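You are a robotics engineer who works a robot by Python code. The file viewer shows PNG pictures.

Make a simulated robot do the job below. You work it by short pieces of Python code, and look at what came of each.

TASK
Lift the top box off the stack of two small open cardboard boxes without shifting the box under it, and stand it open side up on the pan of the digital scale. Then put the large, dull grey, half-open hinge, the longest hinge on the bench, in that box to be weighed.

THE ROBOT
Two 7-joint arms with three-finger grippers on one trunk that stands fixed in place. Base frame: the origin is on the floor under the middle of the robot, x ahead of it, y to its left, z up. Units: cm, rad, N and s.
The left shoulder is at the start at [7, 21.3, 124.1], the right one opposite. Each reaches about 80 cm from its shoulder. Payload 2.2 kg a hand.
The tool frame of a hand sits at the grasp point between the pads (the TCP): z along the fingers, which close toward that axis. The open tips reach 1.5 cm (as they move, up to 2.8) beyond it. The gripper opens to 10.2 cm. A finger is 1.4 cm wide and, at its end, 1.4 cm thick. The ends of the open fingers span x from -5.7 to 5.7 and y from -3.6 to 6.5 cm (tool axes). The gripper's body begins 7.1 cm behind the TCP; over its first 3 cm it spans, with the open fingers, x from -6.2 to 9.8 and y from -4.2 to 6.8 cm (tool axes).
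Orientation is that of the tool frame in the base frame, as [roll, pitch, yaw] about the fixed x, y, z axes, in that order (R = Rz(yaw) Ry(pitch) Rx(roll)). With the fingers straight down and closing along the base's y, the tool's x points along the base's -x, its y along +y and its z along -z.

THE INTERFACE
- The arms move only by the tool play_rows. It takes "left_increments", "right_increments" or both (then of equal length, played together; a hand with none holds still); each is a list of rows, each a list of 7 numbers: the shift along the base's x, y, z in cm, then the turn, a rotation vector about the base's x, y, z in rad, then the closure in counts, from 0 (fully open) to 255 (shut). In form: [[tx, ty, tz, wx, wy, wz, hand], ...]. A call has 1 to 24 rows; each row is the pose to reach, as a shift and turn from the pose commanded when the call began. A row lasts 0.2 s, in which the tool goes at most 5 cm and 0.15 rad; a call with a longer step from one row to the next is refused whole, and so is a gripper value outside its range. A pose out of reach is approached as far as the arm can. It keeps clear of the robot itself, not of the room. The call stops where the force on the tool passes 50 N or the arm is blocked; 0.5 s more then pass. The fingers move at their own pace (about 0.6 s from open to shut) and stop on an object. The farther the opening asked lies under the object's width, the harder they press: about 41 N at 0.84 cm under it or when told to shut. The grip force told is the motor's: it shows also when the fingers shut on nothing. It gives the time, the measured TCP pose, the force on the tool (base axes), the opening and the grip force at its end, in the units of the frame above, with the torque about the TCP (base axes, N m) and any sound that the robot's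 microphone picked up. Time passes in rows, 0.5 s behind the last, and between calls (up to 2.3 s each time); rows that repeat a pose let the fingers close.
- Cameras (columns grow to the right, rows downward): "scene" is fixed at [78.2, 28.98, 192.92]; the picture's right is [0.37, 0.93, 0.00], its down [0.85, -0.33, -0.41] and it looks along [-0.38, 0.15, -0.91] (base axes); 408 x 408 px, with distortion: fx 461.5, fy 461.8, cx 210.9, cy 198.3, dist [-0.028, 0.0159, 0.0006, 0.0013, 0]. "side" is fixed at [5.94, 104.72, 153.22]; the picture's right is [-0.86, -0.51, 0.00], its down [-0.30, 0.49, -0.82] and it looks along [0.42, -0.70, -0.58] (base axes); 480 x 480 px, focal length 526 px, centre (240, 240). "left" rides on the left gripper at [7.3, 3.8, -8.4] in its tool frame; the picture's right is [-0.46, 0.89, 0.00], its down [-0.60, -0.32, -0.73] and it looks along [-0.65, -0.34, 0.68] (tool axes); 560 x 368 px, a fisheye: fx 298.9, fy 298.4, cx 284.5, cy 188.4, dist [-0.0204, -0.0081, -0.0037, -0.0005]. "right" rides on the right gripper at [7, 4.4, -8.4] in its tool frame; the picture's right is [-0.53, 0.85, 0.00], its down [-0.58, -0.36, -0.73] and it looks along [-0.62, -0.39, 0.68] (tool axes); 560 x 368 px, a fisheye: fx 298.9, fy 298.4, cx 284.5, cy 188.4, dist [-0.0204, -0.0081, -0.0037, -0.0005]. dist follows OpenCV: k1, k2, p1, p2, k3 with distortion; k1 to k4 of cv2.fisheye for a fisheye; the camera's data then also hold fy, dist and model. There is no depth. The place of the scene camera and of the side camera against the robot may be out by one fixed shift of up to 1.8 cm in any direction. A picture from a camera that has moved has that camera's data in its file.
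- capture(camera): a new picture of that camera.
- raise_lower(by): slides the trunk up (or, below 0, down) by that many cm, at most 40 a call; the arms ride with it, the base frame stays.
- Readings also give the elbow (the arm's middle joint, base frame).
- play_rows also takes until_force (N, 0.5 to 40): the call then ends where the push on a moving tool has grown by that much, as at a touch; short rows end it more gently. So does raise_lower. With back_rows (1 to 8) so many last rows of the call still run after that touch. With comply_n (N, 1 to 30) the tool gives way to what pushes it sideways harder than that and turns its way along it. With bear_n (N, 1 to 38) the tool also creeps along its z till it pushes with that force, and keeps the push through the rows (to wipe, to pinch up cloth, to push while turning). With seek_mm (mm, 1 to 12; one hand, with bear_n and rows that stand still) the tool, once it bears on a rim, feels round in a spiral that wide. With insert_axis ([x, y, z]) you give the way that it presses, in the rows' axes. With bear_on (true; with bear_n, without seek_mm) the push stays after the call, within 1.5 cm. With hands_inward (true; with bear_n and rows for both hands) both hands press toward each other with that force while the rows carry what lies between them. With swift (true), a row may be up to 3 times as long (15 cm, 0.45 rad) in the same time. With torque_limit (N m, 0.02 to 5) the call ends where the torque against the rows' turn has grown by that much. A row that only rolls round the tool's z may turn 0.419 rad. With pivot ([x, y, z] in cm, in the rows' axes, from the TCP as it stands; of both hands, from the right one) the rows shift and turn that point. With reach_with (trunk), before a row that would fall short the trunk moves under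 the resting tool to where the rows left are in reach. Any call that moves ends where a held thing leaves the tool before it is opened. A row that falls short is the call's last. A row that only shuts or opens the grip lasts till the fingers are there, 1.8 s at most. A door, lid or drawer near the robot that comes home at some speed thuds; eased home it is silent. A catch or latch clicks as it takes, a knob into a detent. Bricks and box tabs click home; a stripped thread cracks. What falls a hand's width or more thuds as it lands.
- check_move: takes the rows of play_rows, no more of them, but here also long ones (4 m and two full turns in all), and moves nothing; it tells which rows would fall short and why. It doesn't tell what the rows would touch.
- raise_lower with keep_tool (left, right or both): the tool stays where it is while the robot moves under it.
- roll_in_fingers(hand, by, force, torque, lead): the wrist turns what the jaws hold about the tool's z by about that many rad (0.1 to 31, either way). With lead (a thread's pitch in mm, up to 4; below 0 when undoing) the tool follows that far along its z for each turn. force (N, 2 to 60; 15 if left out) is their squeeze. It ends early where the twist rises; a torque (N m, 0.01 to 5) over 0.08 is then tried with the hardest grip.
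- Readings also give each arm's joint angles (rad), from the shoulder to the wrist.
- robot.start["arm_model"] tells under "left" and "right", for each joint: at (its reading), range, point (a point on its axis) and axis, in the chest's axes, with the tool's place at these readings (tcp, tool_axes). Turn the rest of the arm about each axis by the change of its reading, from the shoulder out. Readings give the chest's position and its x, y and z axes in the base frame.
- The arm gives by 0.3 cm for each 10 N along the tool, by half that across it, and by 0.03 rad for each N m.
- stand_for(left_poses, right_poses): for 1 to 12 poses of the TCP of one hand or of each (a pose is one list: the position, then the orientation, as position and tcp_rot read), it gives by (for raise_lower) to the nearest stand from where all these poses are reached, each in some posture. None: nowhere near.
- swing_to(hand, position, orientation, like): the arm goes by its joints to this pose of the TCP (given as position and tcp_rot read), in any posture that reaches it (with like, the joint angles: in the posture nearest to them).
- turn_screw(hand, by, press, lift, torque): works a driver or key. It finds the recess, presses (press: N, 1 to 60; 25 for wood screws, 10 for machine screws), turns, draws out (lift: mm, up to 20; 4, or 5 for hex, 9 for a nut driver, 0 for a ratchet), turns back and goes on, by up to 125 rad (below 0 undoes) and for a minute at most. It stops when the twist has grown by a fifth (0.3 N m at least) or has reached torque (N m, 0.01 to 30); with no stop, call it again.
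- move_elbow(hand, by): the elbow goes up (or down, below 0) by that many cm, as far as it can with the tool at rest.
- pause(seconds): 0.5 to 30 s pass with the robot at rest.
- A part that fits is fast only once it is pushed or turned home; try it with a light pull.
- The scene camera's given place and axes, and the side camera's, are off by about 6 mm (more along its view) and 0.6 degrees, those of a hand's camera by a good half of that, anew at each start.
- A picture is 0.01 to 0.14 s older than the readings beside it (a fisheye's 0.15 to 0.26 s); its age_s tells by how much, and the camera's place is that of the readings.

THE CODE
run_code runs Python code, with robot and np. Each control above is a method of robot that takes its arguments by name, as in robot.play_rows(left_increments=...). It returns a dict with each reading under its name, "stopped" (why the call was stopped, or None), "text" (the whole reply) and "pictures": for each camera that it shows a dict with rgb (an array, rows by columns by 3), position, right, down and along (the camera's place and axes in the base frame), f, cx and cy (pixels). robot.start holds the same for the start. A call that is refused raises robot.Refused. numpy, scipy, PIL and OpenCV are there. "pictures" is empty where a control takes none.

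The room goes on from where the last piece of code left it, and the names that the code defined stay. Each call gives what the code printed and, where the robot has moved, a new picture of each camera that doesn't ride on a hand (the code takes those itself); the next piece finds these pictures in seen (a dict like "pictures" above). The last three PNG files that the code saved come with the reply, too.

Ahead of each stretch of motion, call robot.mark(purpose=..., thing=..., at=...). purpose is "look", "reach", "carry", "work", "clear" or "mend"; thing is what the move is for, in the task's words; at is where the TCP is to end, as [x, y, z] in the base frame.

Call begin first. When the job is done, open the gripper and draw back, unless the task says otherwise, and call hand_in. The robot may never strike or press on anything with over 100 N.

Request:
begin()

```text
The code runs in /workdir/runs/start0.
time: 0.0
left_position: [38.62, 42.56, 122.78]
left_tcp_rot: [3.14, -0.001, -3.141]
left_contact_force: [0.1, -0.3, 1.0]
left_torque: [-0.01, 0.0, 0.01]
left_opening: 9.97
left_gripper_force: 0.1
left_joint angles: [-0.131, 2.072, 0.365, 1.674, 2.091, -1.71, 0.267]
left_elbow: [11.73, 47.53, 138.98]
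right_position: [45.25, 2.11, 129.49]
right_tcp_rot: [-3.141, -0.001, 3.141]
right_contact_force: [-0.2, 0.0, 0.1]
right_torque: [-0.03, -0.01, -0.01]
right_opening: 9.97
right_gripper_force: 0.0
right_joint angles: [2.035, 0.052, -1.312, 1.121, -1.243, 2.004, -1.939]
right_elbow: [33.77, -20.47, 137.91]
trunk travel left (down, up): [-77.8, 16.2]
chest position: [-0.18, -0.01, 124.05]
chest axes: [[1.0, 0.0002, 0.0], [-0.0002, 1.0, 0.0], [0.0, 0.0, 1.0]]
at 0 s; pictures: scene, side
```

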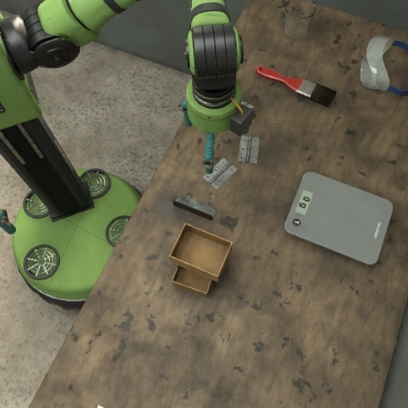

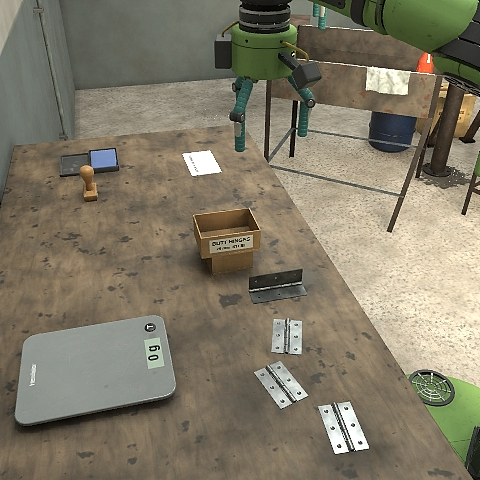

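```python
from PIL import Image
import cv2
print(robot.start.keys())
P=robot.start['pictures']
for k,v in P.items():
    print(k,{a:b for a,b in v.items() if a!='rgb'})
def save(p,name,box=None,s=3):
    im=Image.fromarray(p['rgb'] if isinstance(p,dict) else p)
    if box: im=im.crop(box)
    im=im.resize((int(im.width*s),int(im.height*s)),Image.BICUBIC); im.save(name)
save(P['scene'],'a.png',(140,110,408,320),4)
save(P['side'],'b.png',(160,180,400,470),4)
L=robot.capture(camera='left');R=robot.capture(camera='right')
print(L.keys()); print(L['text'])
l0=L['pictures']['left'];r0=R['pictures']['right']
save(np.vstack([l0['rgb'],r0['rgb']]),'c.png',None,2)
print({a:b for a,b in l0.items() if a!='rgb'})
print(robot.start['arm_model'])
```

```text
dict_keys(['stopped', 'text', 'time', 'left_position', 'left_tcp_rot', 'left_contact_force', 'left_torque', 'left_opening', 'left_gripper_force', 'left_joint angles', 'left_elbow', 'right_position', 'right_tcp_rot', 'right_contact_force', 'right_torque', 'right_opening', 'right_gripper_force', 'right_joint angles', 'right_elbow', 'trunk travel left (down, up)', 'chest position', 'chest axes', 'pictures', 'arm_model'])
scene {'position': array([ 78.2 ,  28.98, 192.92]), 'right': array([0.3657, 0.9307, 0.    ]), 'down': array([ 0.8503, -0.3341, -0.4067]), 'along': array([-0.3786,  0.1487, -0.9136]), 'f': 461.5, 'cx': 210.9, 'cy': 198.3, 'fy': 461.8, 'dist': array([-0.028 ,  0.0159,  0.0006,  0.0013,  0.    ]), 'model': 'radial', 'age_s': 0.107}
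right {'position': array([ 38.27,   6.6 , 137.83]), 'right': array([ 5.335e-01,  8.457e-01, -4.000e-04]), 'down': array([ 0.5772, -0.3638,  0.7311]), 'along': array([ 0.6183, -0.3904, -0.6822]), 'f': 298.9, 'cx': 284.5, 'cy': 188.4, 'fy': 298.4, 'dist': array([-0.0204, -0.0081, -0.0037, -0.0005]), 'model': 'fisheye', 'age_s': 0.245}
left {'position': array([ 31.52,  46.41, 131.16]), 'right': array([4.649e-01, 8.854e-01, 4.000e-04]), 'down': array([ 0.6043, -0.3176,  0.7308]), 'along': array([ 0.6472, -0.3395, -0.6826]), 'f': 298.9, 'cx': 284.5, 'cy': 188.4, 'fy': 298.4, 'dist': array([-0.0204, -0.0081, -0.0037, -0.0005]), 'model': 'fisheye', 'age_s': 0.168}
side {'position': array([  5.94, 104.72, 153.22]), 'right': array([-0.8586, -0.5126,  0.    ]), 'down': array([-0.2954,  0.4948, -0.8173]), 'along': array([ 0.4189, -0.7017, -0.5762]), 'f': 525.8, 'cx': 240.0, 'cy': 240.0, 'age_s': 0.116}
dict_keys(['stopped', 'text', 'taken', 'pictures'])
taken
{'position': array([ 31.52,  46.41, 131.16]), 'right': array([4.649e-01, 8.854e-01, 4.000e-04]), 'down': array([ 0.6043, -0.3176,  0.7308]), 'along': array([ 0.6472, -0.3395, -0.6826]), 'f': 298.9, 'cx': 284.5, 'cy': 188.4, 'fy': 298.4, 'dist': array([-0.0204, -0.0081, -0.0037, -0.0005]), 'model': 'fisheye', 'age_s': 0.168}
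{'left': {'at': [-0.13038, 2.07136, 0.3646, 1.67395, 2.09108, -1.71025, 0.26634], 'range': [[-1.15192, 2.96706], [-0.40143, 2.56563], [-2.56563, 2.56563], [0.03491, 2.51327], [-2.86234, 2.86234], [-2.00713, 2.00713], [-3.00197, 3.00197]], 'point': [[7.0, 14.62, 0.0], [7.0, 21.33, 0.0], [7.57, 29.27, 4.3], [11.66, 47.3, 14.89], [20.64, 47.43, 17.54], [38.73, 42.5, 20.17], [38.72, 42.51, 14.67]], 'axis': [[0.0, -1.0, 0.0], [0.9915, 0.0, -0.13], [-0.0624, -0.8773, -0.4758], [0.2469, 0.4483, -0.8591], [-0.9555, 0.2605, -0.1387], [-0.2629, -0.9648, -0.0004], [0.0002, -0.0005, 1.0]], 'slides': [False, False, False, False, False, False, False], 'tcp': [38.72, 42.51, -1.18], 'tool_axes': [[-1.0, -0.0002, 0.0002], [-0.0002, 1.0, 0.0005], [-0.0002, 0.0005, -1.0]]}, 'right': {'at': [2.03418, 0.05166, -1.31301, 1.1198, -1.24267, 2.00399, -1.93941], 'range': [[-1.15192, 2.96706], [-0.40143, 2.56563], [-2.56563, 2.56563], [0.03491, 2.51327], [-2.86234, 2.86234], [-2.00713, 2.00713], [-3.00197, 3.00197]], 'point': [[7.0, -14.62, 0.0], [7.0, -21.33, 0.0], [15.08, -21.79, 4.04], [33.74, -20.11, 14.18], [39.05, -13.91, 18.76], [45.25, 2.12, 26.71], [45.25, 2.12, 21.21]], 'axis': [[0.0, -1.0, 0.0], [0.447, 0.0, -0.8945], [0.8933, -0.0516, 0.4464], [-0.444, -0.2546, 0.8591], [0.327, 0.8466, 0.4199], [-0.9328, 0.3604, -0.0001], [0.0001, 0.0, -1.0]], 'slides': [False, False, False, False, False, False, False], 'tcp': [45.25, 2.12, 5.36], 'tool_axes': [[-1.0, 0.0001, -0.0001], [0.0001, 1.0, 0.0], [0.0001, 0.0, -1.0]]}}
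at 0 s; pictures: a.png, b.png, c.png
```

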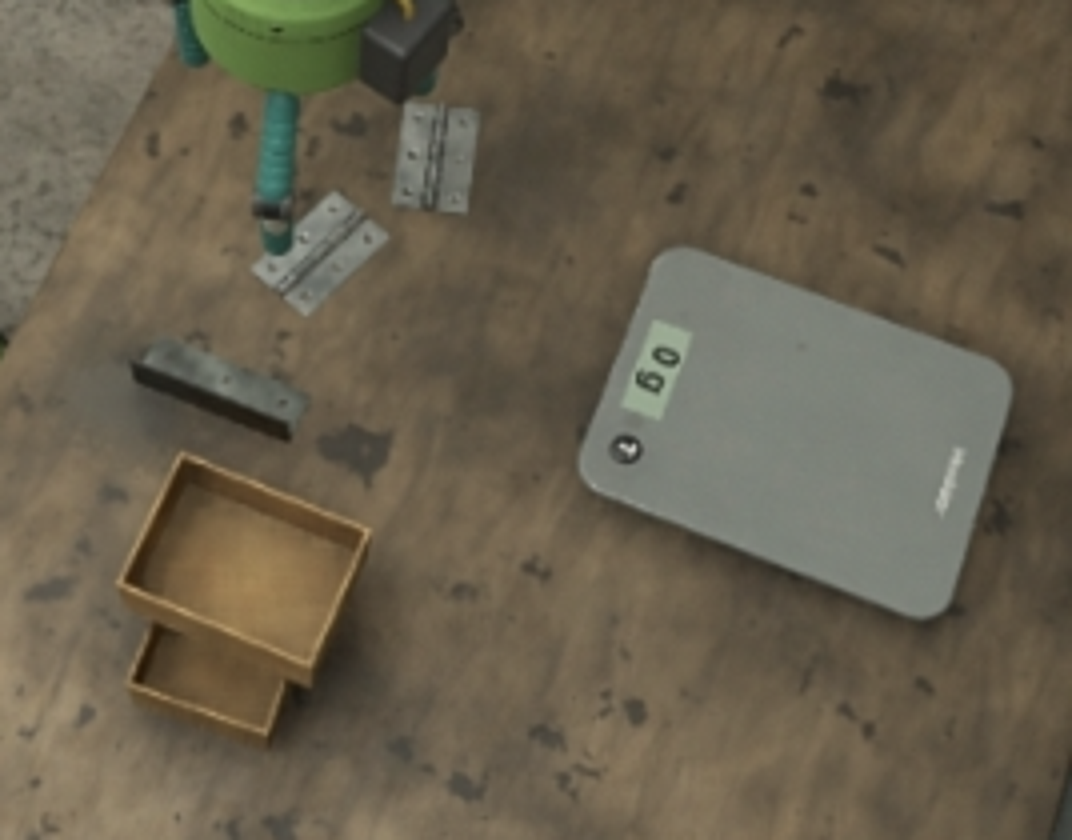

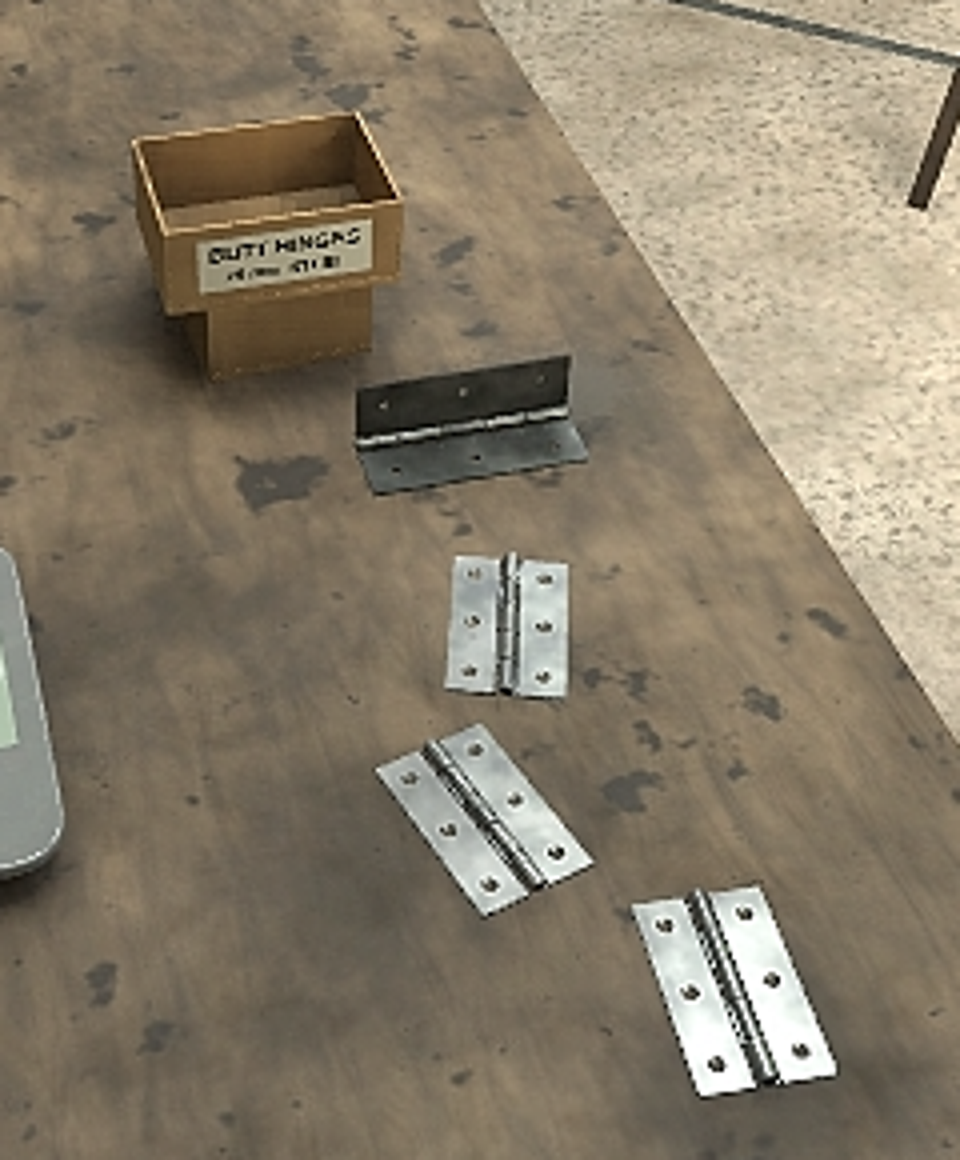

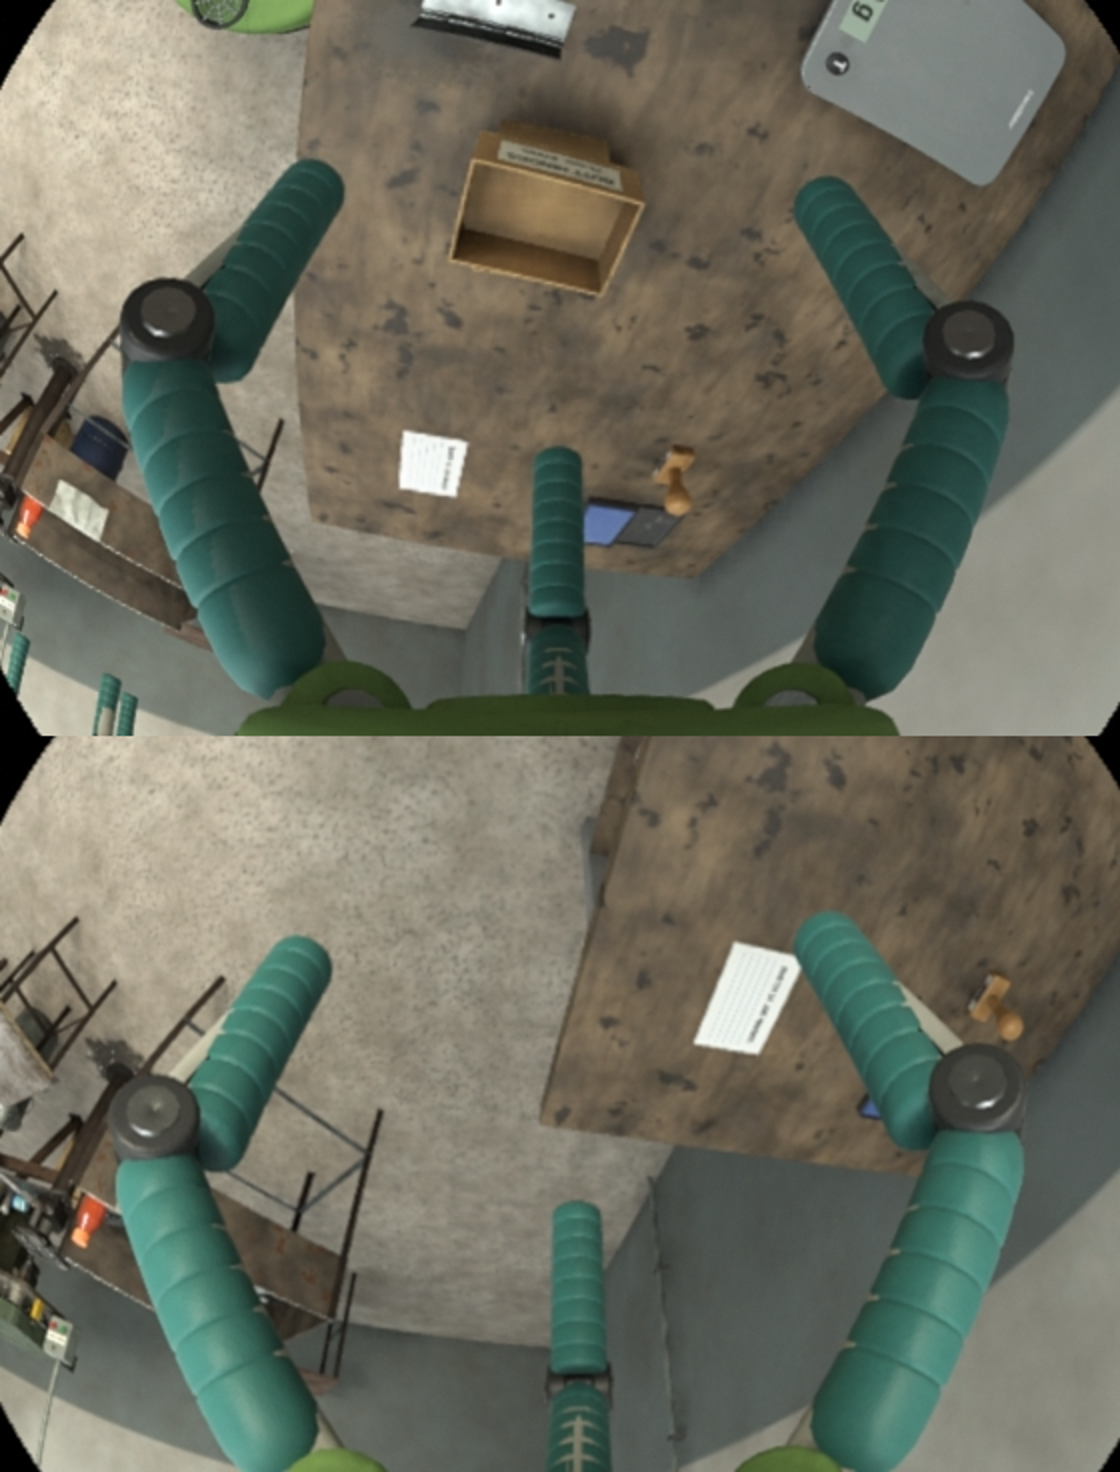

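```python
def ray(p,uv):
    u,v=uv
    K=np.array([[p['f'],0,p['cx']],[0,p.get('fy',p['f']),p['cy']],[0,0,1.]])
    pt=np.array([[[u,v]]],float)
    m=p.get('model')
    if m=='fisheye': n=cv2.fisheye.undistortPoints(pt,K,np.array(p['dist'],float))[0,0]
    elif m=='radial': n=cv2.undistortPoints(pt,K,np.array(p['dist'],float))[0,0]
    else: n=np.array([(u-p['cx'])/p['f'],(v-p['cy'])/p['f']])
    d=n[0]*p['right']+n[1]*p['down']+p['along']
    return np.array(p['position'],float),d/np.linalg.norm(d)
def proj(p,X):
    X=np.atleast_2d(np.array(X,float))-p['position']
    c=np.stack([X@p['right'],X@p['down'],X@p['along']],1)
    K=np.array([[p['f'],0,p['cx']],[0,p.get('fy',p['f']),p['cy']],[0,0,1.]])
    m=p.get('model')
    if m=='fisheye': return cv2.fisheye.projectPoints(c[None],np.zeros(3),np.zeros(3),K,np.array(p['dist'],float))[0][0]
    return cv2.projectPoints(c,np.zeros(3),np.zeros(3),K,np.array(p.get('dist',np.zeros(5)),float))[0][:,0]
def tri(*obs):
    A=np.zeros((3,3));b=np.zeros(3);rs=[]
    for p,uv in obs:
        o,d=ray(p,uv);M=np.eye(3)-np.outer(d,d);A+=M;b+=M@o;rs.append((o,M))
    X=np.linalg.solve(A,b)
    return X.round(2),[round(float(np.linalg.norm(M@(X-o))),2) for o,M in rs]
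def onz(p,uv,z):
    o,d=ray(p,uv);return (o+d*(z-o[2])/d[2]).round(2)
sc0,sd0=P['scene'],P['side']
save(sc0,'a.png',(160,185,250,305),10)
save(sd0,'b.png',(185,200,315,310),9)
save(l0,'c.png',(195,0,335,155),8)
```

```text
at 0 s; pictures: a.png, b.png, c.png
```

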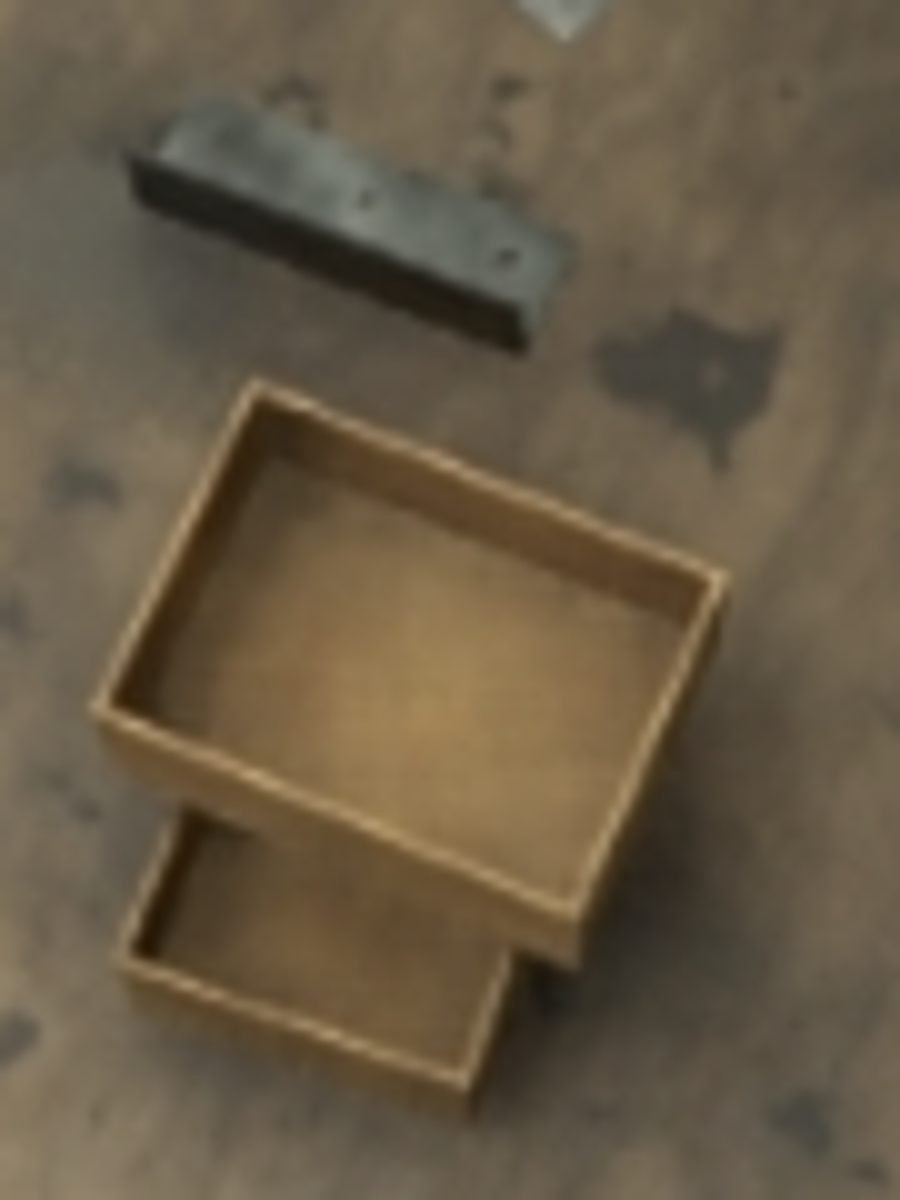

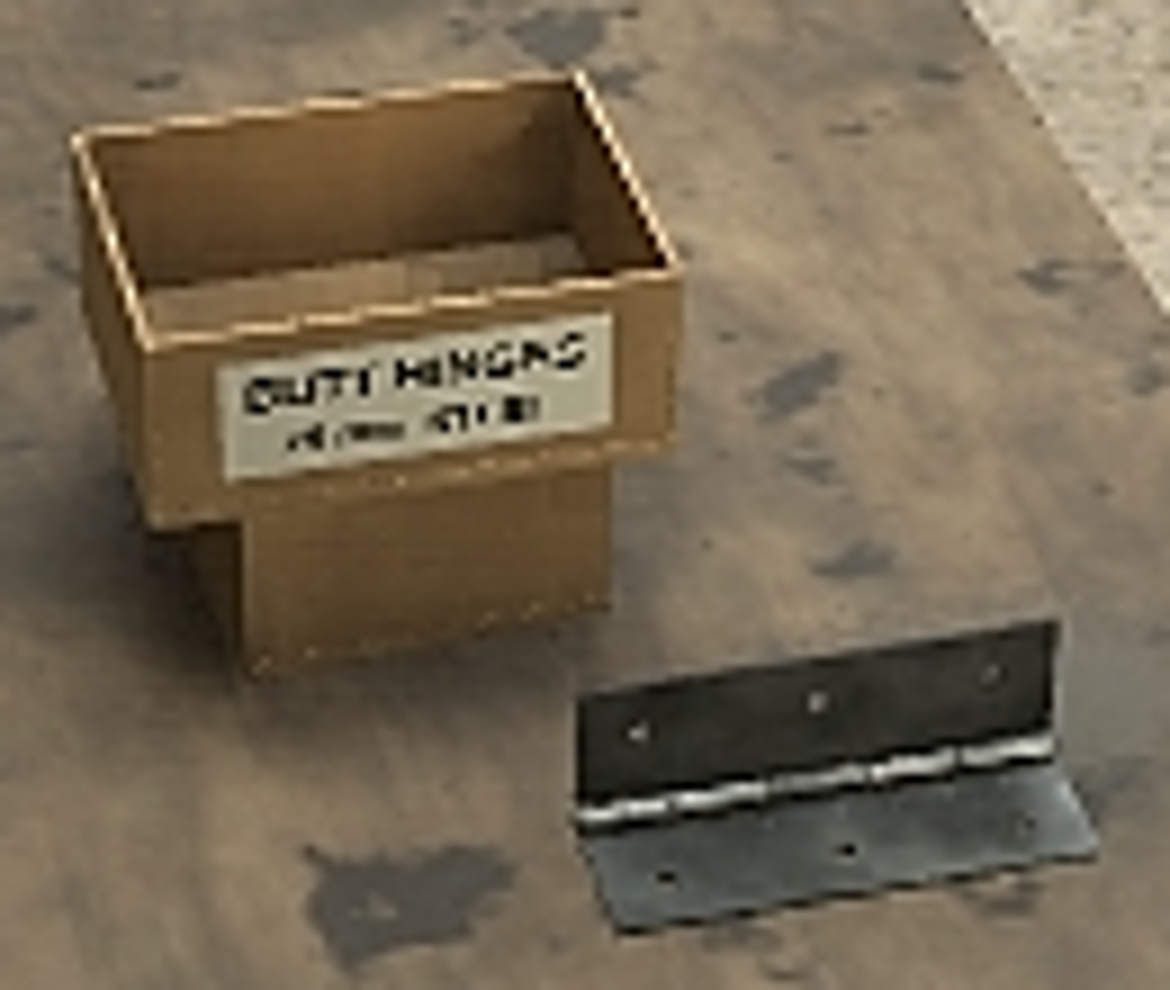

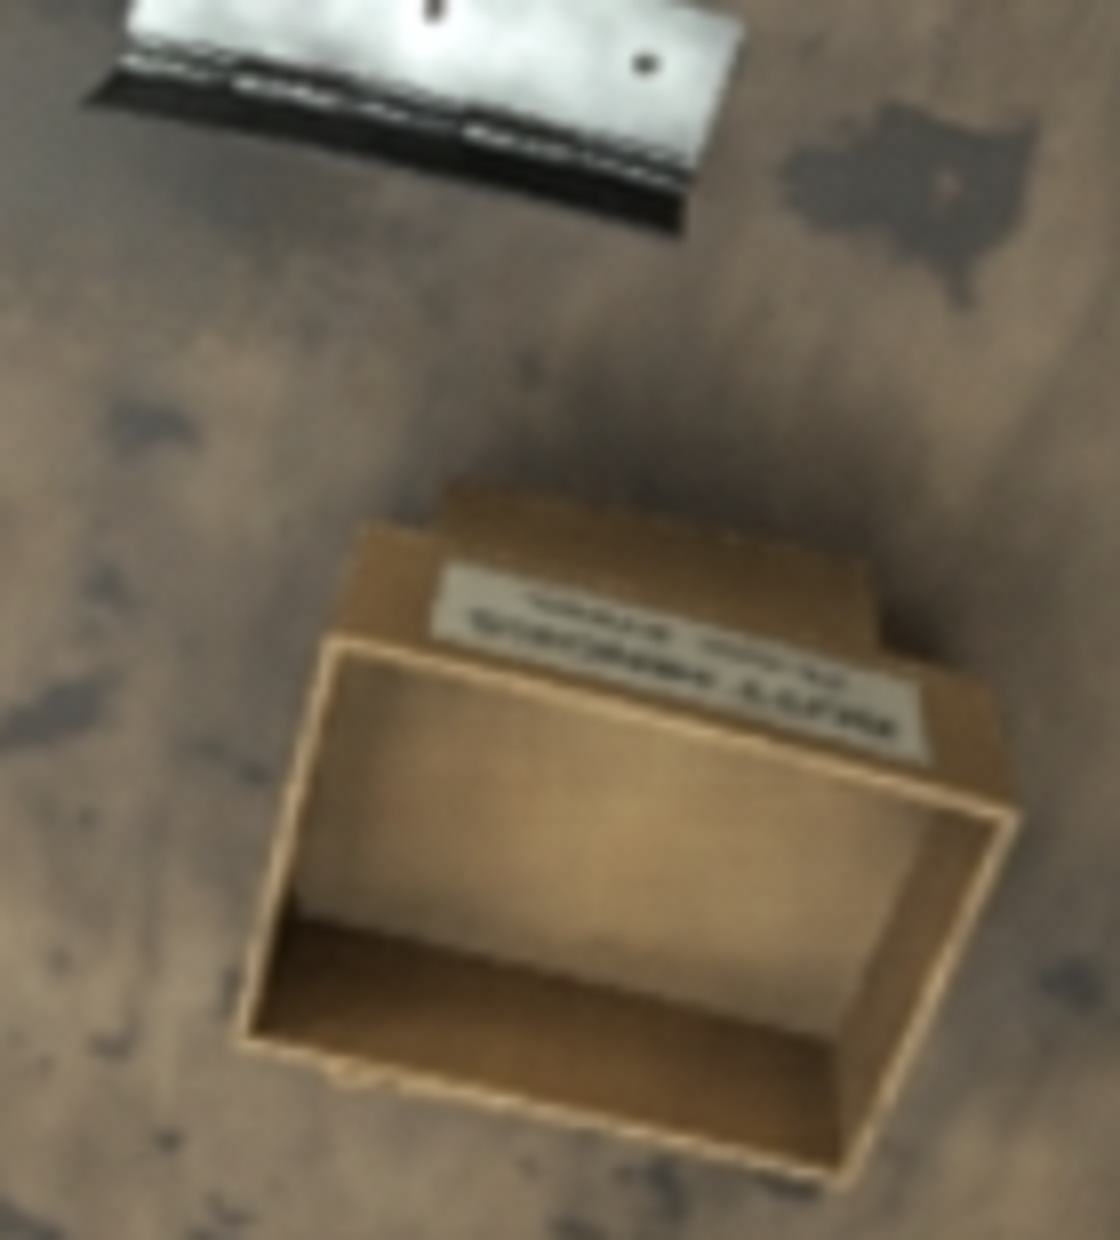

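```python
def cv(x0,y0,s): return lambda x,y:(x0+x/s-0.5,y0+y/s-0.5)
A_=cv(160,185,10);B_=cv(185,200,9);C_=cv(195,0,8)
pts={
'A':[(sc0,A_(255,385)),(sd0,B_(677,270)),(l0,C_(333,641))],
'B':[(sc0,A_(722,578)),(sd0,B_(148,345)),(l0,C_(1012,817))],
'C':[(sc0,A_(572,915)),(sd0,B_(78,141)),(l0,C_(843,1180))],
'D':[(sc0,A_(102,707)),(sd0,B_(577,77)),(l0,C_(245,1040))],
'Abot':[(sd0,B_(674,447)),(l0,C_(366,522))],
'Bbot':[(sd0,B_(152,530)),(l0,C_(990,680))],
'lowAbot':[(sd0,B_(610,606)),(l0,C_(448,480))],
'lowBbot':[(sd0,B_(250,674)),(l0,C_(868,562))],
'hTop1':[(sc0,A_(125,153)),(sd0,B_(1058,619)),(l0,C_(82,104))],
'hTop2':[(sc0,A_(520,305)),(sd0,B_(578,697)),(l0,C_(683,239))],
'hFlat2':[(sc0,A_(578,240)),(sd0,B_(620,935)),(l0,C_(742,20))],
'hole':[(sc0,A_(507,257)),(sd0,B_(668,877)),(l0,C_(645,64))],
'spot':[(sc0,A_(714,373)),(sd0,B_(376,908)),(l0,C_(948,184))],
}
for k,o in pts.items():
    print(k,tri(*o), [tri(o[i],o[j])[0] for i in range(len(o)) for j in range(i)] if len(o)>2 else '')
save(sc0,'a.png',(275,160,405,275),8)
save(sd0,'b.png',(5,305,185,435),6)
save(l0,'c.png',(390,0,545,105),7)
```

```text
A (array([ 42.72,  35.83, 100.57]), [1.06, 0.21, 1.25]) [array([ 43.  ,  36.51, 100.69]), array([ 42.64,  35.78, 100.65]), array([43.05, 34.46, 99.44])]
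B (array([ 50.37,  43.17, 100.15]), [1.35, 0.31, 1.52]) [array([ 50.61,  44.06, 100.71]), array([50.25, 43.16, 99.78]), array([50.99, 41.81, 98.9 ])]
C (array([55.84, 37.67, 99.98]), [1.28, 0.4, 1.5]) [array([ 56.14,  38.49, 100.54]), array([55.71, 37.62, 99.54]), array([56.74, 36.07, 98.6 ])]
D (array([ 48.14,  30.48, 100.38]), [1.04, 0.2, 1.18]) [array([ 48.48,  31.06, 100.55]), array([ 48.04,  30.42, 100.21]), array([48.57, 29.02, 99.32])]
Abot (array([42.98, 34.45, 95.04]), [0.6, 0.6]) 
Bbot (array([50.92, 41.98, 94.43]), [0.73, 0.73]) 
lowAbot (array([44.38, 34.62, 90.38]), [0.57, 0.57]) 
lowBbot (array([49.68, 40.49, 90.22]), [0.68, 0.68]) 
hTop1 (array([34.27, 35.52, 95.18]), [0.96, 0.23, 1.12]) [array([34.41, 36.17, 95.15]), array([34.43, 35.55, 96.04]), array([34.36, 34.24, 94.01])]
hTop2 (array([41.14, 42.36, 94.95]), [1.23, 0.23, 1.44]) [array([41.32, 43.25, 95.25]), array([41.07, 42.28, 95.26]), array([41.5 , 41.02, 93.55])]
hFlat2 (array([38.88, 44.64, 91.6 ]), [1.32, 0.22, 1.51]) [array([39.03, 45.6 , 91.98]), array([38.86, 44.55, 92.1 ]), array([39.18, 43.31, 90.12])]
hole (array([38.77, 42.93, 91.89]), [1.27, 0.25, 1.48]) [array([38.92, 43.86, 92.19]), array([38.77, 42.83, 92.54]), array([39.09, 41.54, 90.35])]
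spot (array([43.2 , 46.35, 91.47]), [1.34, 0.34, 1.61]) [array([43.4 , 47.33, 92.02]), array([43.05, 46.26, 91.49]), array([43.63, 45.05, 89.99])]
at 0 s; pictures: a.png, b.png, c.png
```

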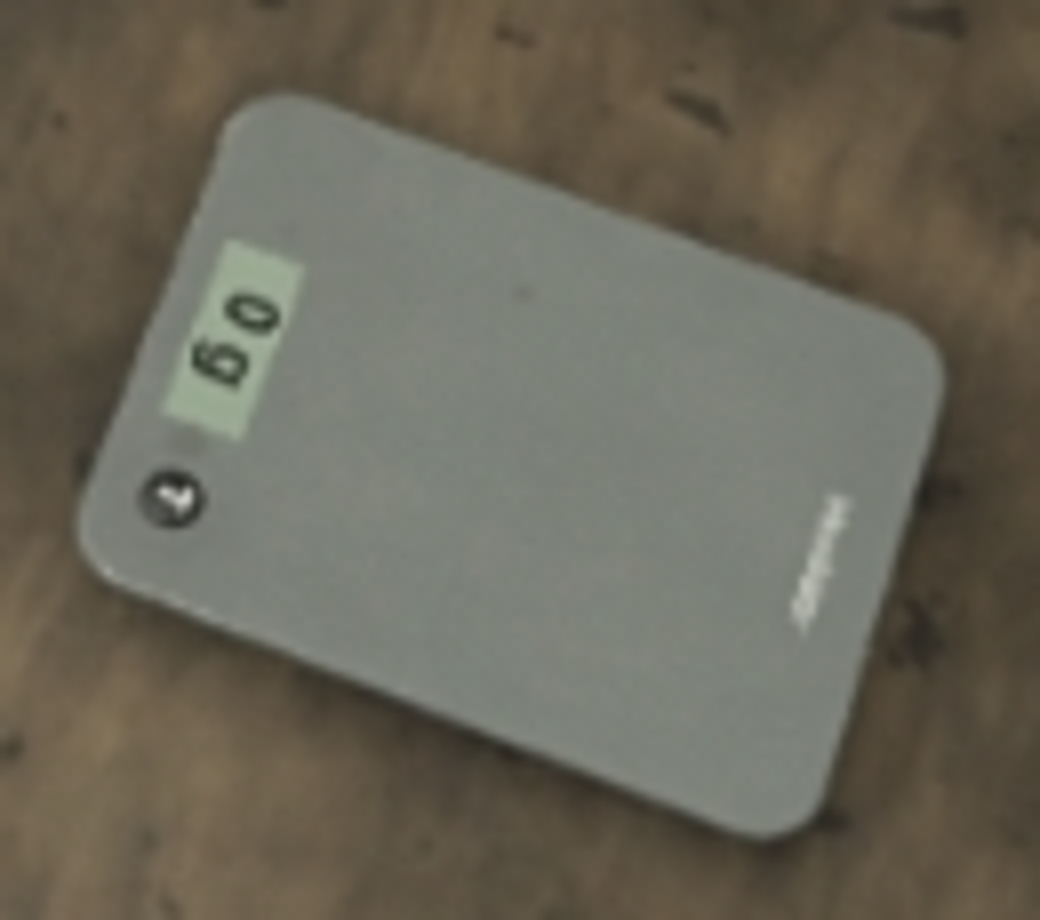

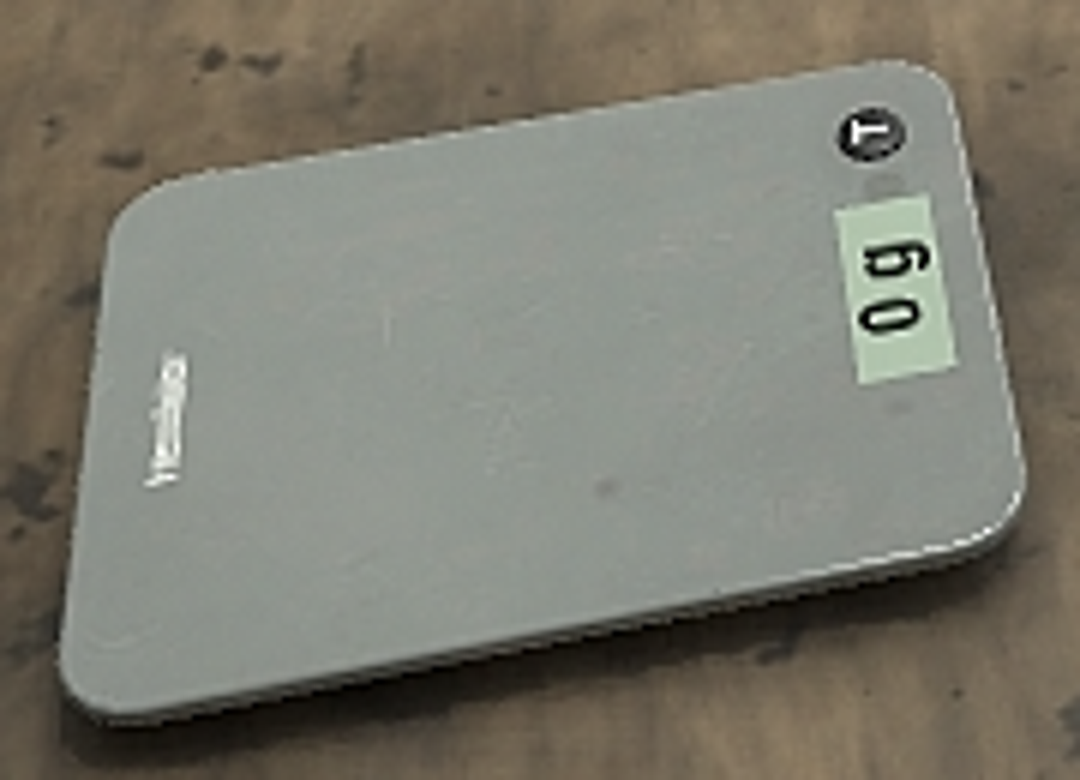

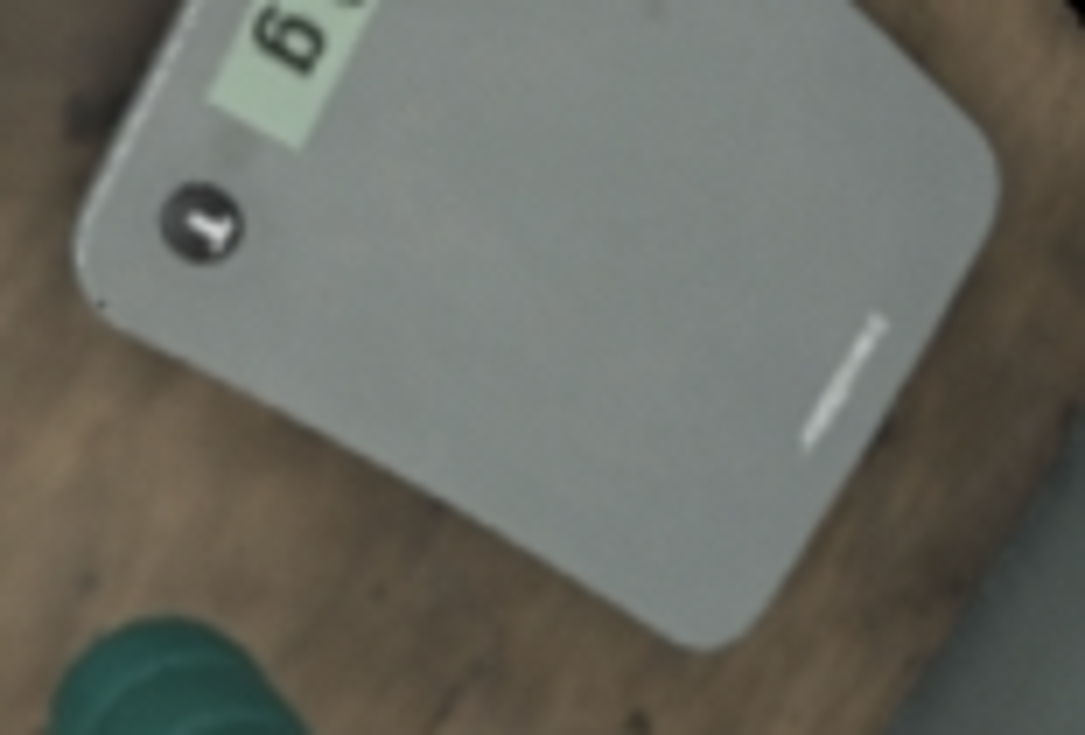

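```python
A2=cv(275,160,8);B2=cv(5,305,6);C2=cv(390,0,7)
pts.update({
'T':[(sc0,A2(172,498)),(sd0,B2(871,134)),(l0,C2(202,223))],
'd1':[(sc0,A2(162,412)),(sd0,B2(927,195)),(l0,C2(206,100))],
'd2':[(sc0,A2(240,441)),(sd0,B2(835,210)),(l0,C2(299,152))],
'd3':[(sc0,A2(305,265)),(sd0,B2(859,385))],
'd4':[(sc0,A2(229,238)),(sd0,B2(957,366))],
'sspot':[(sc0,A2(522,293)),(sd0,B2(607,487)),(l0,C2(656,8))],
'logo1':[(sc0,A2(800,630)),(sd0,B2(176,354)),(l0,C2(805,449))],
'logo2':[(sc0,A2(841,495)),(sd0,B2(160,487)),(l0,C2(881,316))],
})
for k in ['T','d1','d2','d3','d4','sspot','logo1','logo2']:
    o=pts[k];print(k,tri(*o), [tri(o[i],o[j])[0] for i in range(len(o)) for j in range(i)] if len(o)>2 else '')
for q in [(245,72),(962,338),(808,860),(58,560)]: print(onz(sc0,A2(*q),94))
save(sd0,'a.png',(170,0,340,185),6)
save(sc0,'b.png',(165,80,275,190),9)
im=Image.new('RGB',(1400,700))
im.paste(Image.fromarray(l0['rgb']).crop((145,195,245,295)).resize((700,700),Image.BICUBIC),(0,0))
im.paste(Image.fromarray(r0['rgb']).crop((265,80,405,220)).resize((700,700),Image.BICUBIC),(700,0))
im.save('c.png')
```

```text
T (array([49.43, 59.75, 92.83]), [1.66, 0.38, 1.78]) [array([49.45, 60.75, 93.97]), array([49.32, 60.02, 91.89]), array([49.99, 58.64, 91.5 ])]
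d1 (array([46.87, 60.67, 92.71]), [1.67, 0.34, 1.76]) [array([46.88, 61.68, 93.86]), array([46.75, 60.97, 91.75]), array([47.37, 59.57, 91.42])]
d2 (array([48.57, 62.37, 92.7 ]), [1.7, 0.37, 1.78]) [array([48.55, 63.36, 93.92]), array([48.46, 62.73, 91.65]), array([49.11, 61.29, 91.4 ])]
d3 (array([44.26, 67.62, 93.99]), [0.5, 0.5]) 
d4 (array([42.62, 65.93, 93.96]), [0.51, 0.51]) 
sspot (array([47.5 , 72.24, 92.5 ]), [1.77, 0.47, 1.81]) [array([47.41, 73.09, 94.02]), array([47.37, 73.13, 90.83]), array([48.  , 71.28, 91.29])]
logo1 (array([59.71, 74.74, 92.36]), [1.78, 0.54, 1.77]) [array([59.52, 75.43, 93.88]), array([59.84, 75.63, 90.84]), array([60.29, 73.84, 91.24])]
logo2 (array([56.64, 77.82, 92.42]), [1.83, 0.58, 1.86]) [array([56.43, 78.51, 94.08]), array([56.69, 78.87, 90.73]), array([57.25, 76.93, 91.22])]
[38.2  69.16 94.  ]
[53.78 84.87 94.  ]
[65.9 72.8 94. ]
[50.34 57.26 94.  ]
at 0 s; pictures: a.png, b.png, c.png
```

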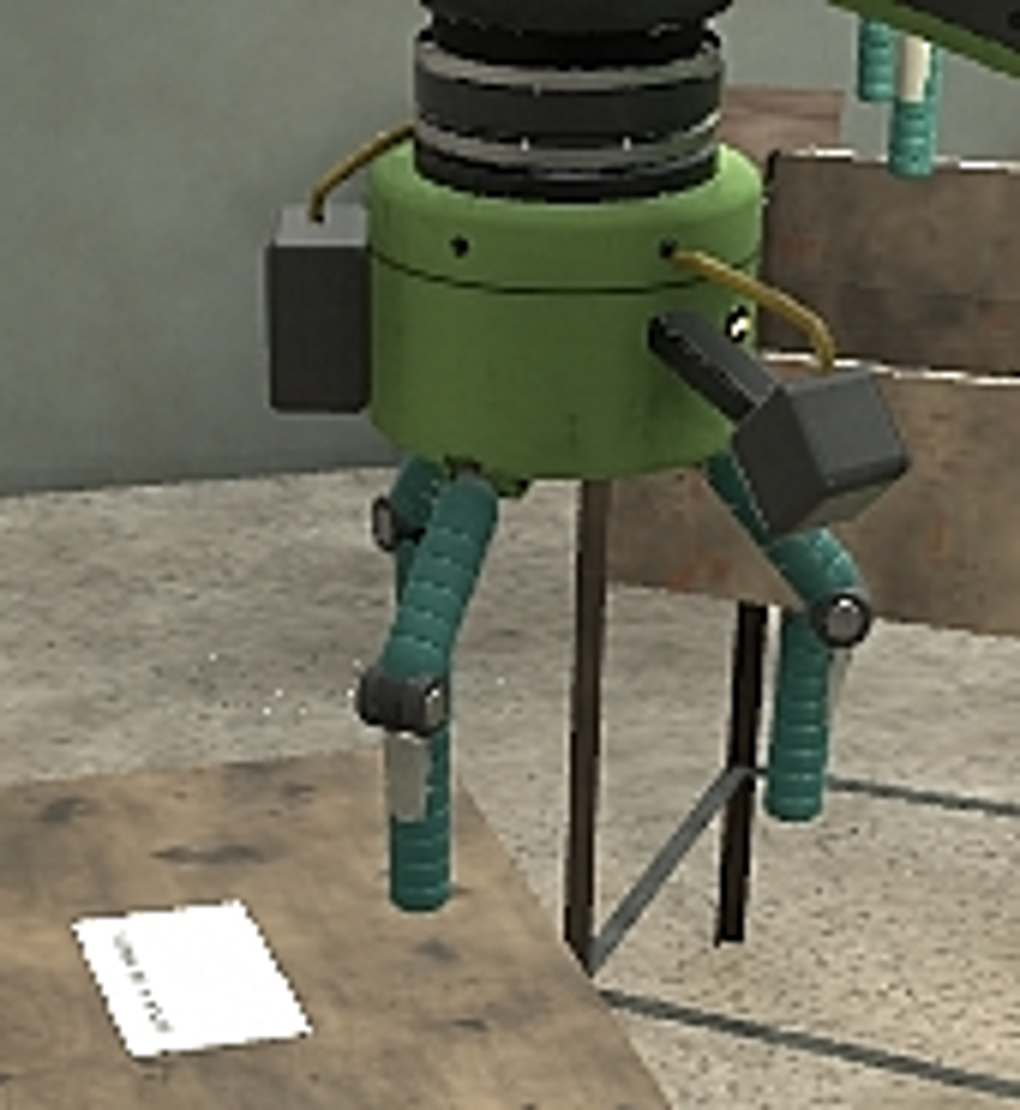

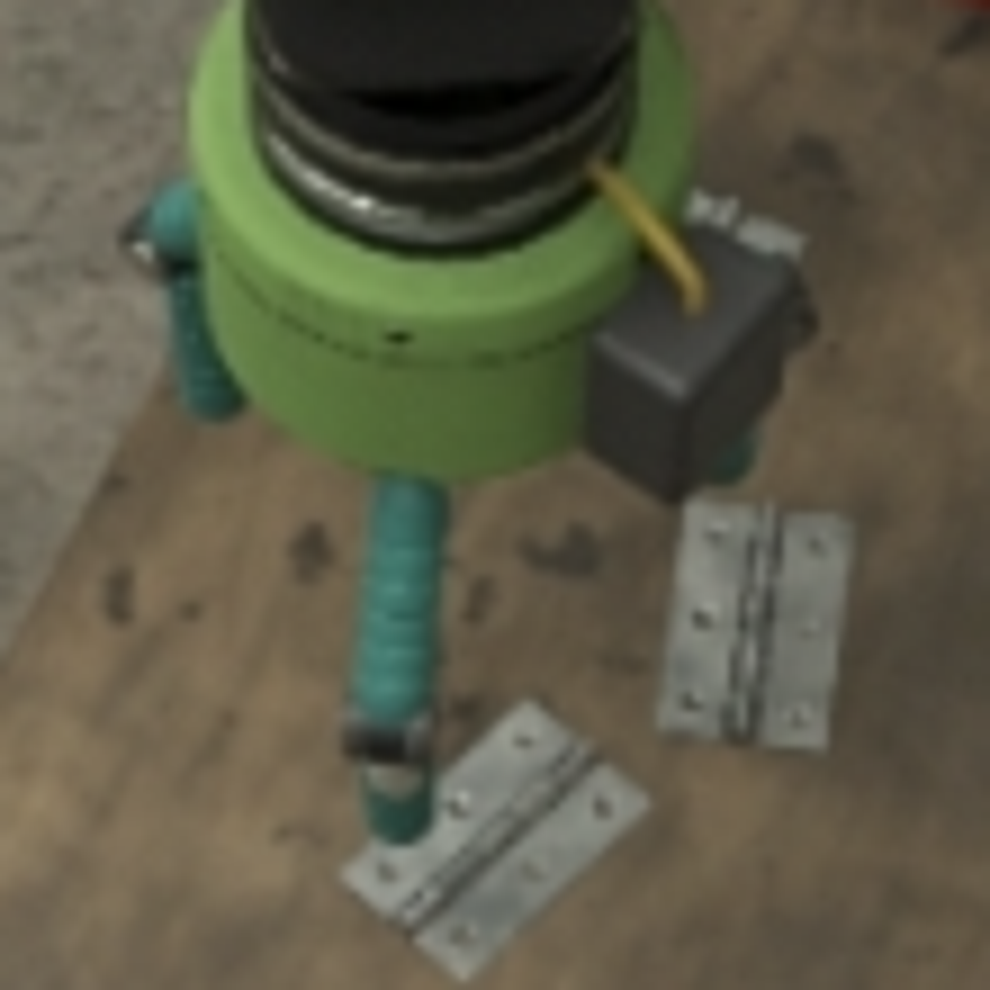

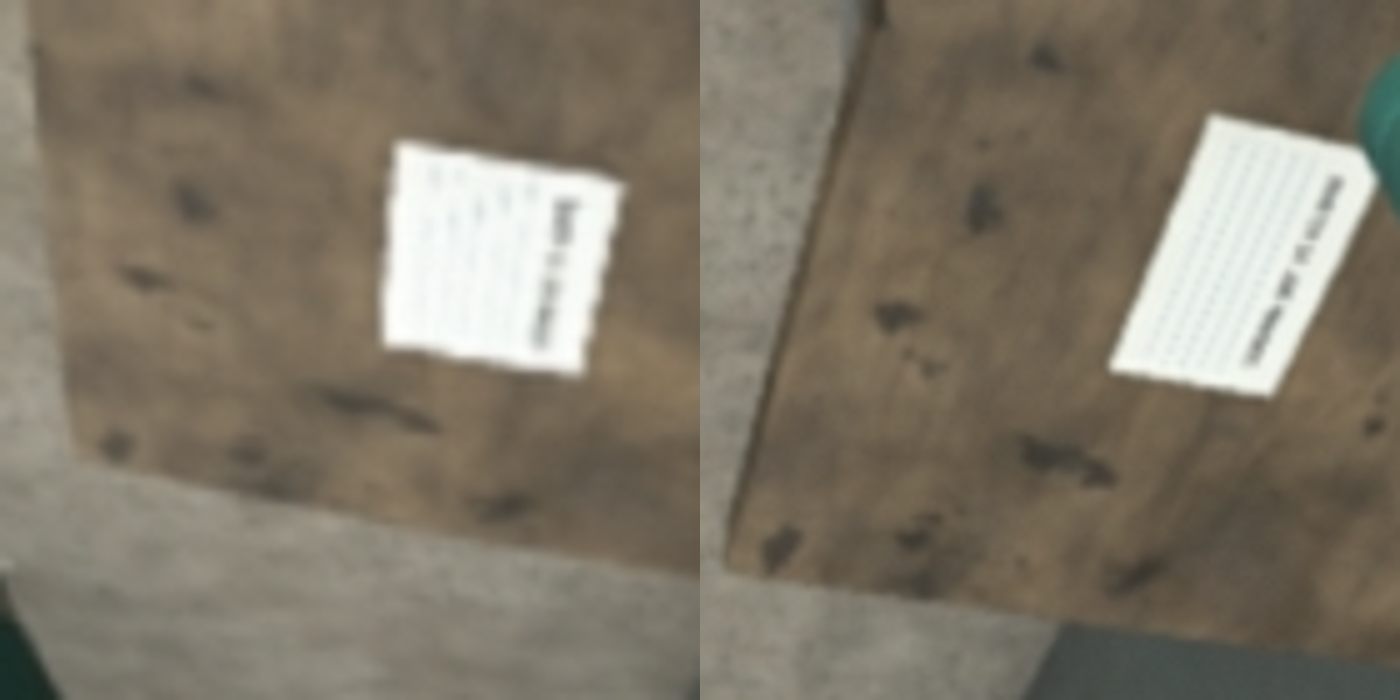

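```python
from scipy.optimize import least_squares
from scipy.spatial.transform import Rotation as Rot
def Rm(e): return Rot.from_euler('xyz',e).as_matrix()
S=robot.start
sc0['cam']='scene';sd0['cam']='side';l0['cam']='left';r0['cam']='right'
B3=cv(170,0,6);A3=cv(165,80,9);L3=cv(145,195,7);R3=lambda x,y:cv(265,80,5)(x-700,y)
pts.update({
'p1':[(sd0,B3(239,901)),(l0,L3(397,142)),(r0,R3(1212,114))],
'p2':[(sd0,B3(71,920)),(l0,L3(583,377)),(r0,R3(1272,397))],
})
# side view: near corners are the lower ones
pts['p1']=[(sd0,B3(314,1033)),(l0,L3(397,142)),(r0,R3(1212,114))]
pts['p3']=[(sd0,B3(239,901)),(l0,L3(384,347)),(r0,R3(1109,371))]
pts['p4']=[(sd0,B3(134,1058)),(l0,L3(626,183))]
planes={'spot':'tab','p1':'tab','p2':'tab','p3':'tab','p4':'tab','lowAbot':'tab','lowBbot':'tab'}
planes.update({k:'rim' for k in 'ABCD'});planes.update({k:'scale' for k in ['d1','d2','d3','d4','sspot','logo1','logo2']})
def tips(pos,rot,op,ext=1.5):
    r=op/2+0.7
    return np.array([[0,r,ext],[r*.866,-r/2,ext],[-r*.866,-r/2,ext]])@Rm(rot).T+pos
tl=tips(S['left_position'],S['left_tcp_rot'],10.1);tr=tips(S['right_position'],S['right_tcp_rot'],10.1)
known=[(sd0,B3(419,899),tl[0]),(sd0,B3(794,810),tl[1]),(sd0,B3(912,172),tr[0]),(sd0,B3(880,97),tr[2]),
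 (sc0,A3(398,815),tl[2]),(sc0,A3(213,392),tl[1]),(sc0,A3(722,452),tl[0])]
for p,uv,X in known: print(np.round(uv,1),proj(p,X).round(1))
cams=['scene','side','left','right']
def corr(p,cal):
    c=cal[p['cam']];M=np.stack([p['right'],p['down'],p['along']],1)
    q=dict(p);q['position']=p['position']+M@c[:3]+(cal['shift'] if p['cam'] in('scene','side') else 0)
    M2=M@Rot.from_rotvec(c[3:]).as_matrix();q['right'],q['down'],q['along']=M2.T
    return q
def BA(pts,planes,known):
    ks=list(pts);pl=sorted(set(planes.values()))
    X0=np.array([tri(*pts[k])[0] for k in ks])
    z0=[np.mean([X0[ks.index(k)][2] for k in planes if planes[k]==n]) for n in pl]
    def un(x):
        cal={c:x[6*i:6*i+6] for i,c in enumerate(cams)};cal['shift']=x[24:27]
        return cal,dict(zip(pl,x[27:27+len(pl)])),x[27+len(pl):].reshape(-1,3)
    views={}
    for i,k in enumerate(ks):
        for p,uv in pts[k]: views.setdefault(id(p),[p,[],[]]);views[id(p)][1].append(i);views[id(p)][2].append(uv)
    def f(x):
        cal,zs,X=un(x);r=[]
        for p,ii,uv in views.values(): r.append(((proj(corr(p,cal),X[ii])-np.array(uv))/0.5).ravel())
        for p,uv,Y in known: r.append((proj(corr(p,cal),Y)[0]-uv)/0.9)
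        r.append([(X[ks.index(k)][2]-zs[n])/0.05 for k,n in planes.items()])
        for c in cams:
            s=1 if c in('scene','side') else .55
            r.append(cal[c]/np.array([.4,.4,.7,.007,.007,.007])/s)
        r.append(cal['shift']/0.9)
        return np.concatenate(r)
    s=least_squares(f,np.r_[np.zeros(27),z0,X0.ravel()],loss='soft_l1',f_scale=2)
    cal,zs,X=un(s.x);print('cost',s.cost,len(s.fun),'max',abs(s.fun).max())
    return cal,zs,dict(zip(ks,X))
np.set_printoptions(precision=3,suppress=True)
cal,zs,X=BA(pts,planes,known)
print(cal,zs)
for k in X: print(k,X[k])
scC=[onz(corr(sc0,cal),A2(*q),zs['scale']) for q in [(245,72),(962,338),(808,860),(58,560)]]
print(scC,np.mean(scC,0))
```

```text
[239.3 149.3] [[246.3 155.9]]
[301.8 134.5] [[306.4 140.9]]
[321.5  28.2] [[324.5  33.3]]
[316.2  15.7] [[318.8  20.8]]
[208.7 170.1] [[195.4 176.1]]
[188.2 123.1] [[176.1 130.5]]
[244.7 129.7] [[230.4 137.4]]
cost 11.642097295889933 195 max 1.5404445943014853
{'scene': array([-0.312,  0.09 ,  0.517, -0.004, -0.009,  0.002]), 'side': array([-0.043,  0.064, -0.086,  0.001, -0.   , -0.005]), 'left': array([ 0.113,  0.022, -0.145, -0.001,  0.003, -0.   ]), 'right': array([-0.035,  0.018, -0.016, -0.   , -0.001,  0.   ]), 'shift': array([-0.435, -1.253, -1.386])} {'rim': np.float64(98.79402162081921), 'scale': np.float64(91.65528074971506), 'tab': np.float64(89.97944824821157)}
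A [42.784 34.218 98.804]
B [50.393 41.881 98.797]
C [55.899 36.328 98.775]
D [48.307 28.826 98.799]
Abot [42.673 34.258 94.495]
Bbot [50.302 42.038 94.367]
lowAbot [44.028 34.5   89.98 ]
lowBbot [49.188 40.473 89.991]
hTop1 [34.094 33.882 93.204]
hTop2 [41.072 40.965 93.25 ]
hFlat2 [38.737 43.279 89.885]
hole [38.653 41.508 90.109]
spot [43.074 45.052 89.966]
T [49.181 58.578 91.752]
d1 [46.614 59.503 91.652]
d2 [48.301 61.195 91.66 ]
d3 [43.98  65.472 91.659]
d4 [42.317 63.748 91.656]
sspot [47.127 71.006 91.654]
logo1 [59.181 73.459 91.646]
logo2 [56.145 76.516 91.66 ]
p1 [69.822  4.865 89.972]
p2 [84.657  1.755 89.987]
p3 [79.505 -4.007 89.981]
p4 [75.01  10.616 89.98 ]
[array([37.51, 66.63, 91.66]), array([53.1 , 82.3 , 91.66]), array([65.22, 70.31, 91.66]), array([49.65, 54.78, 91.66])] [51.37  68.505 91.66 ]
at 0 s; pictures: none, as the robot has not moved
```

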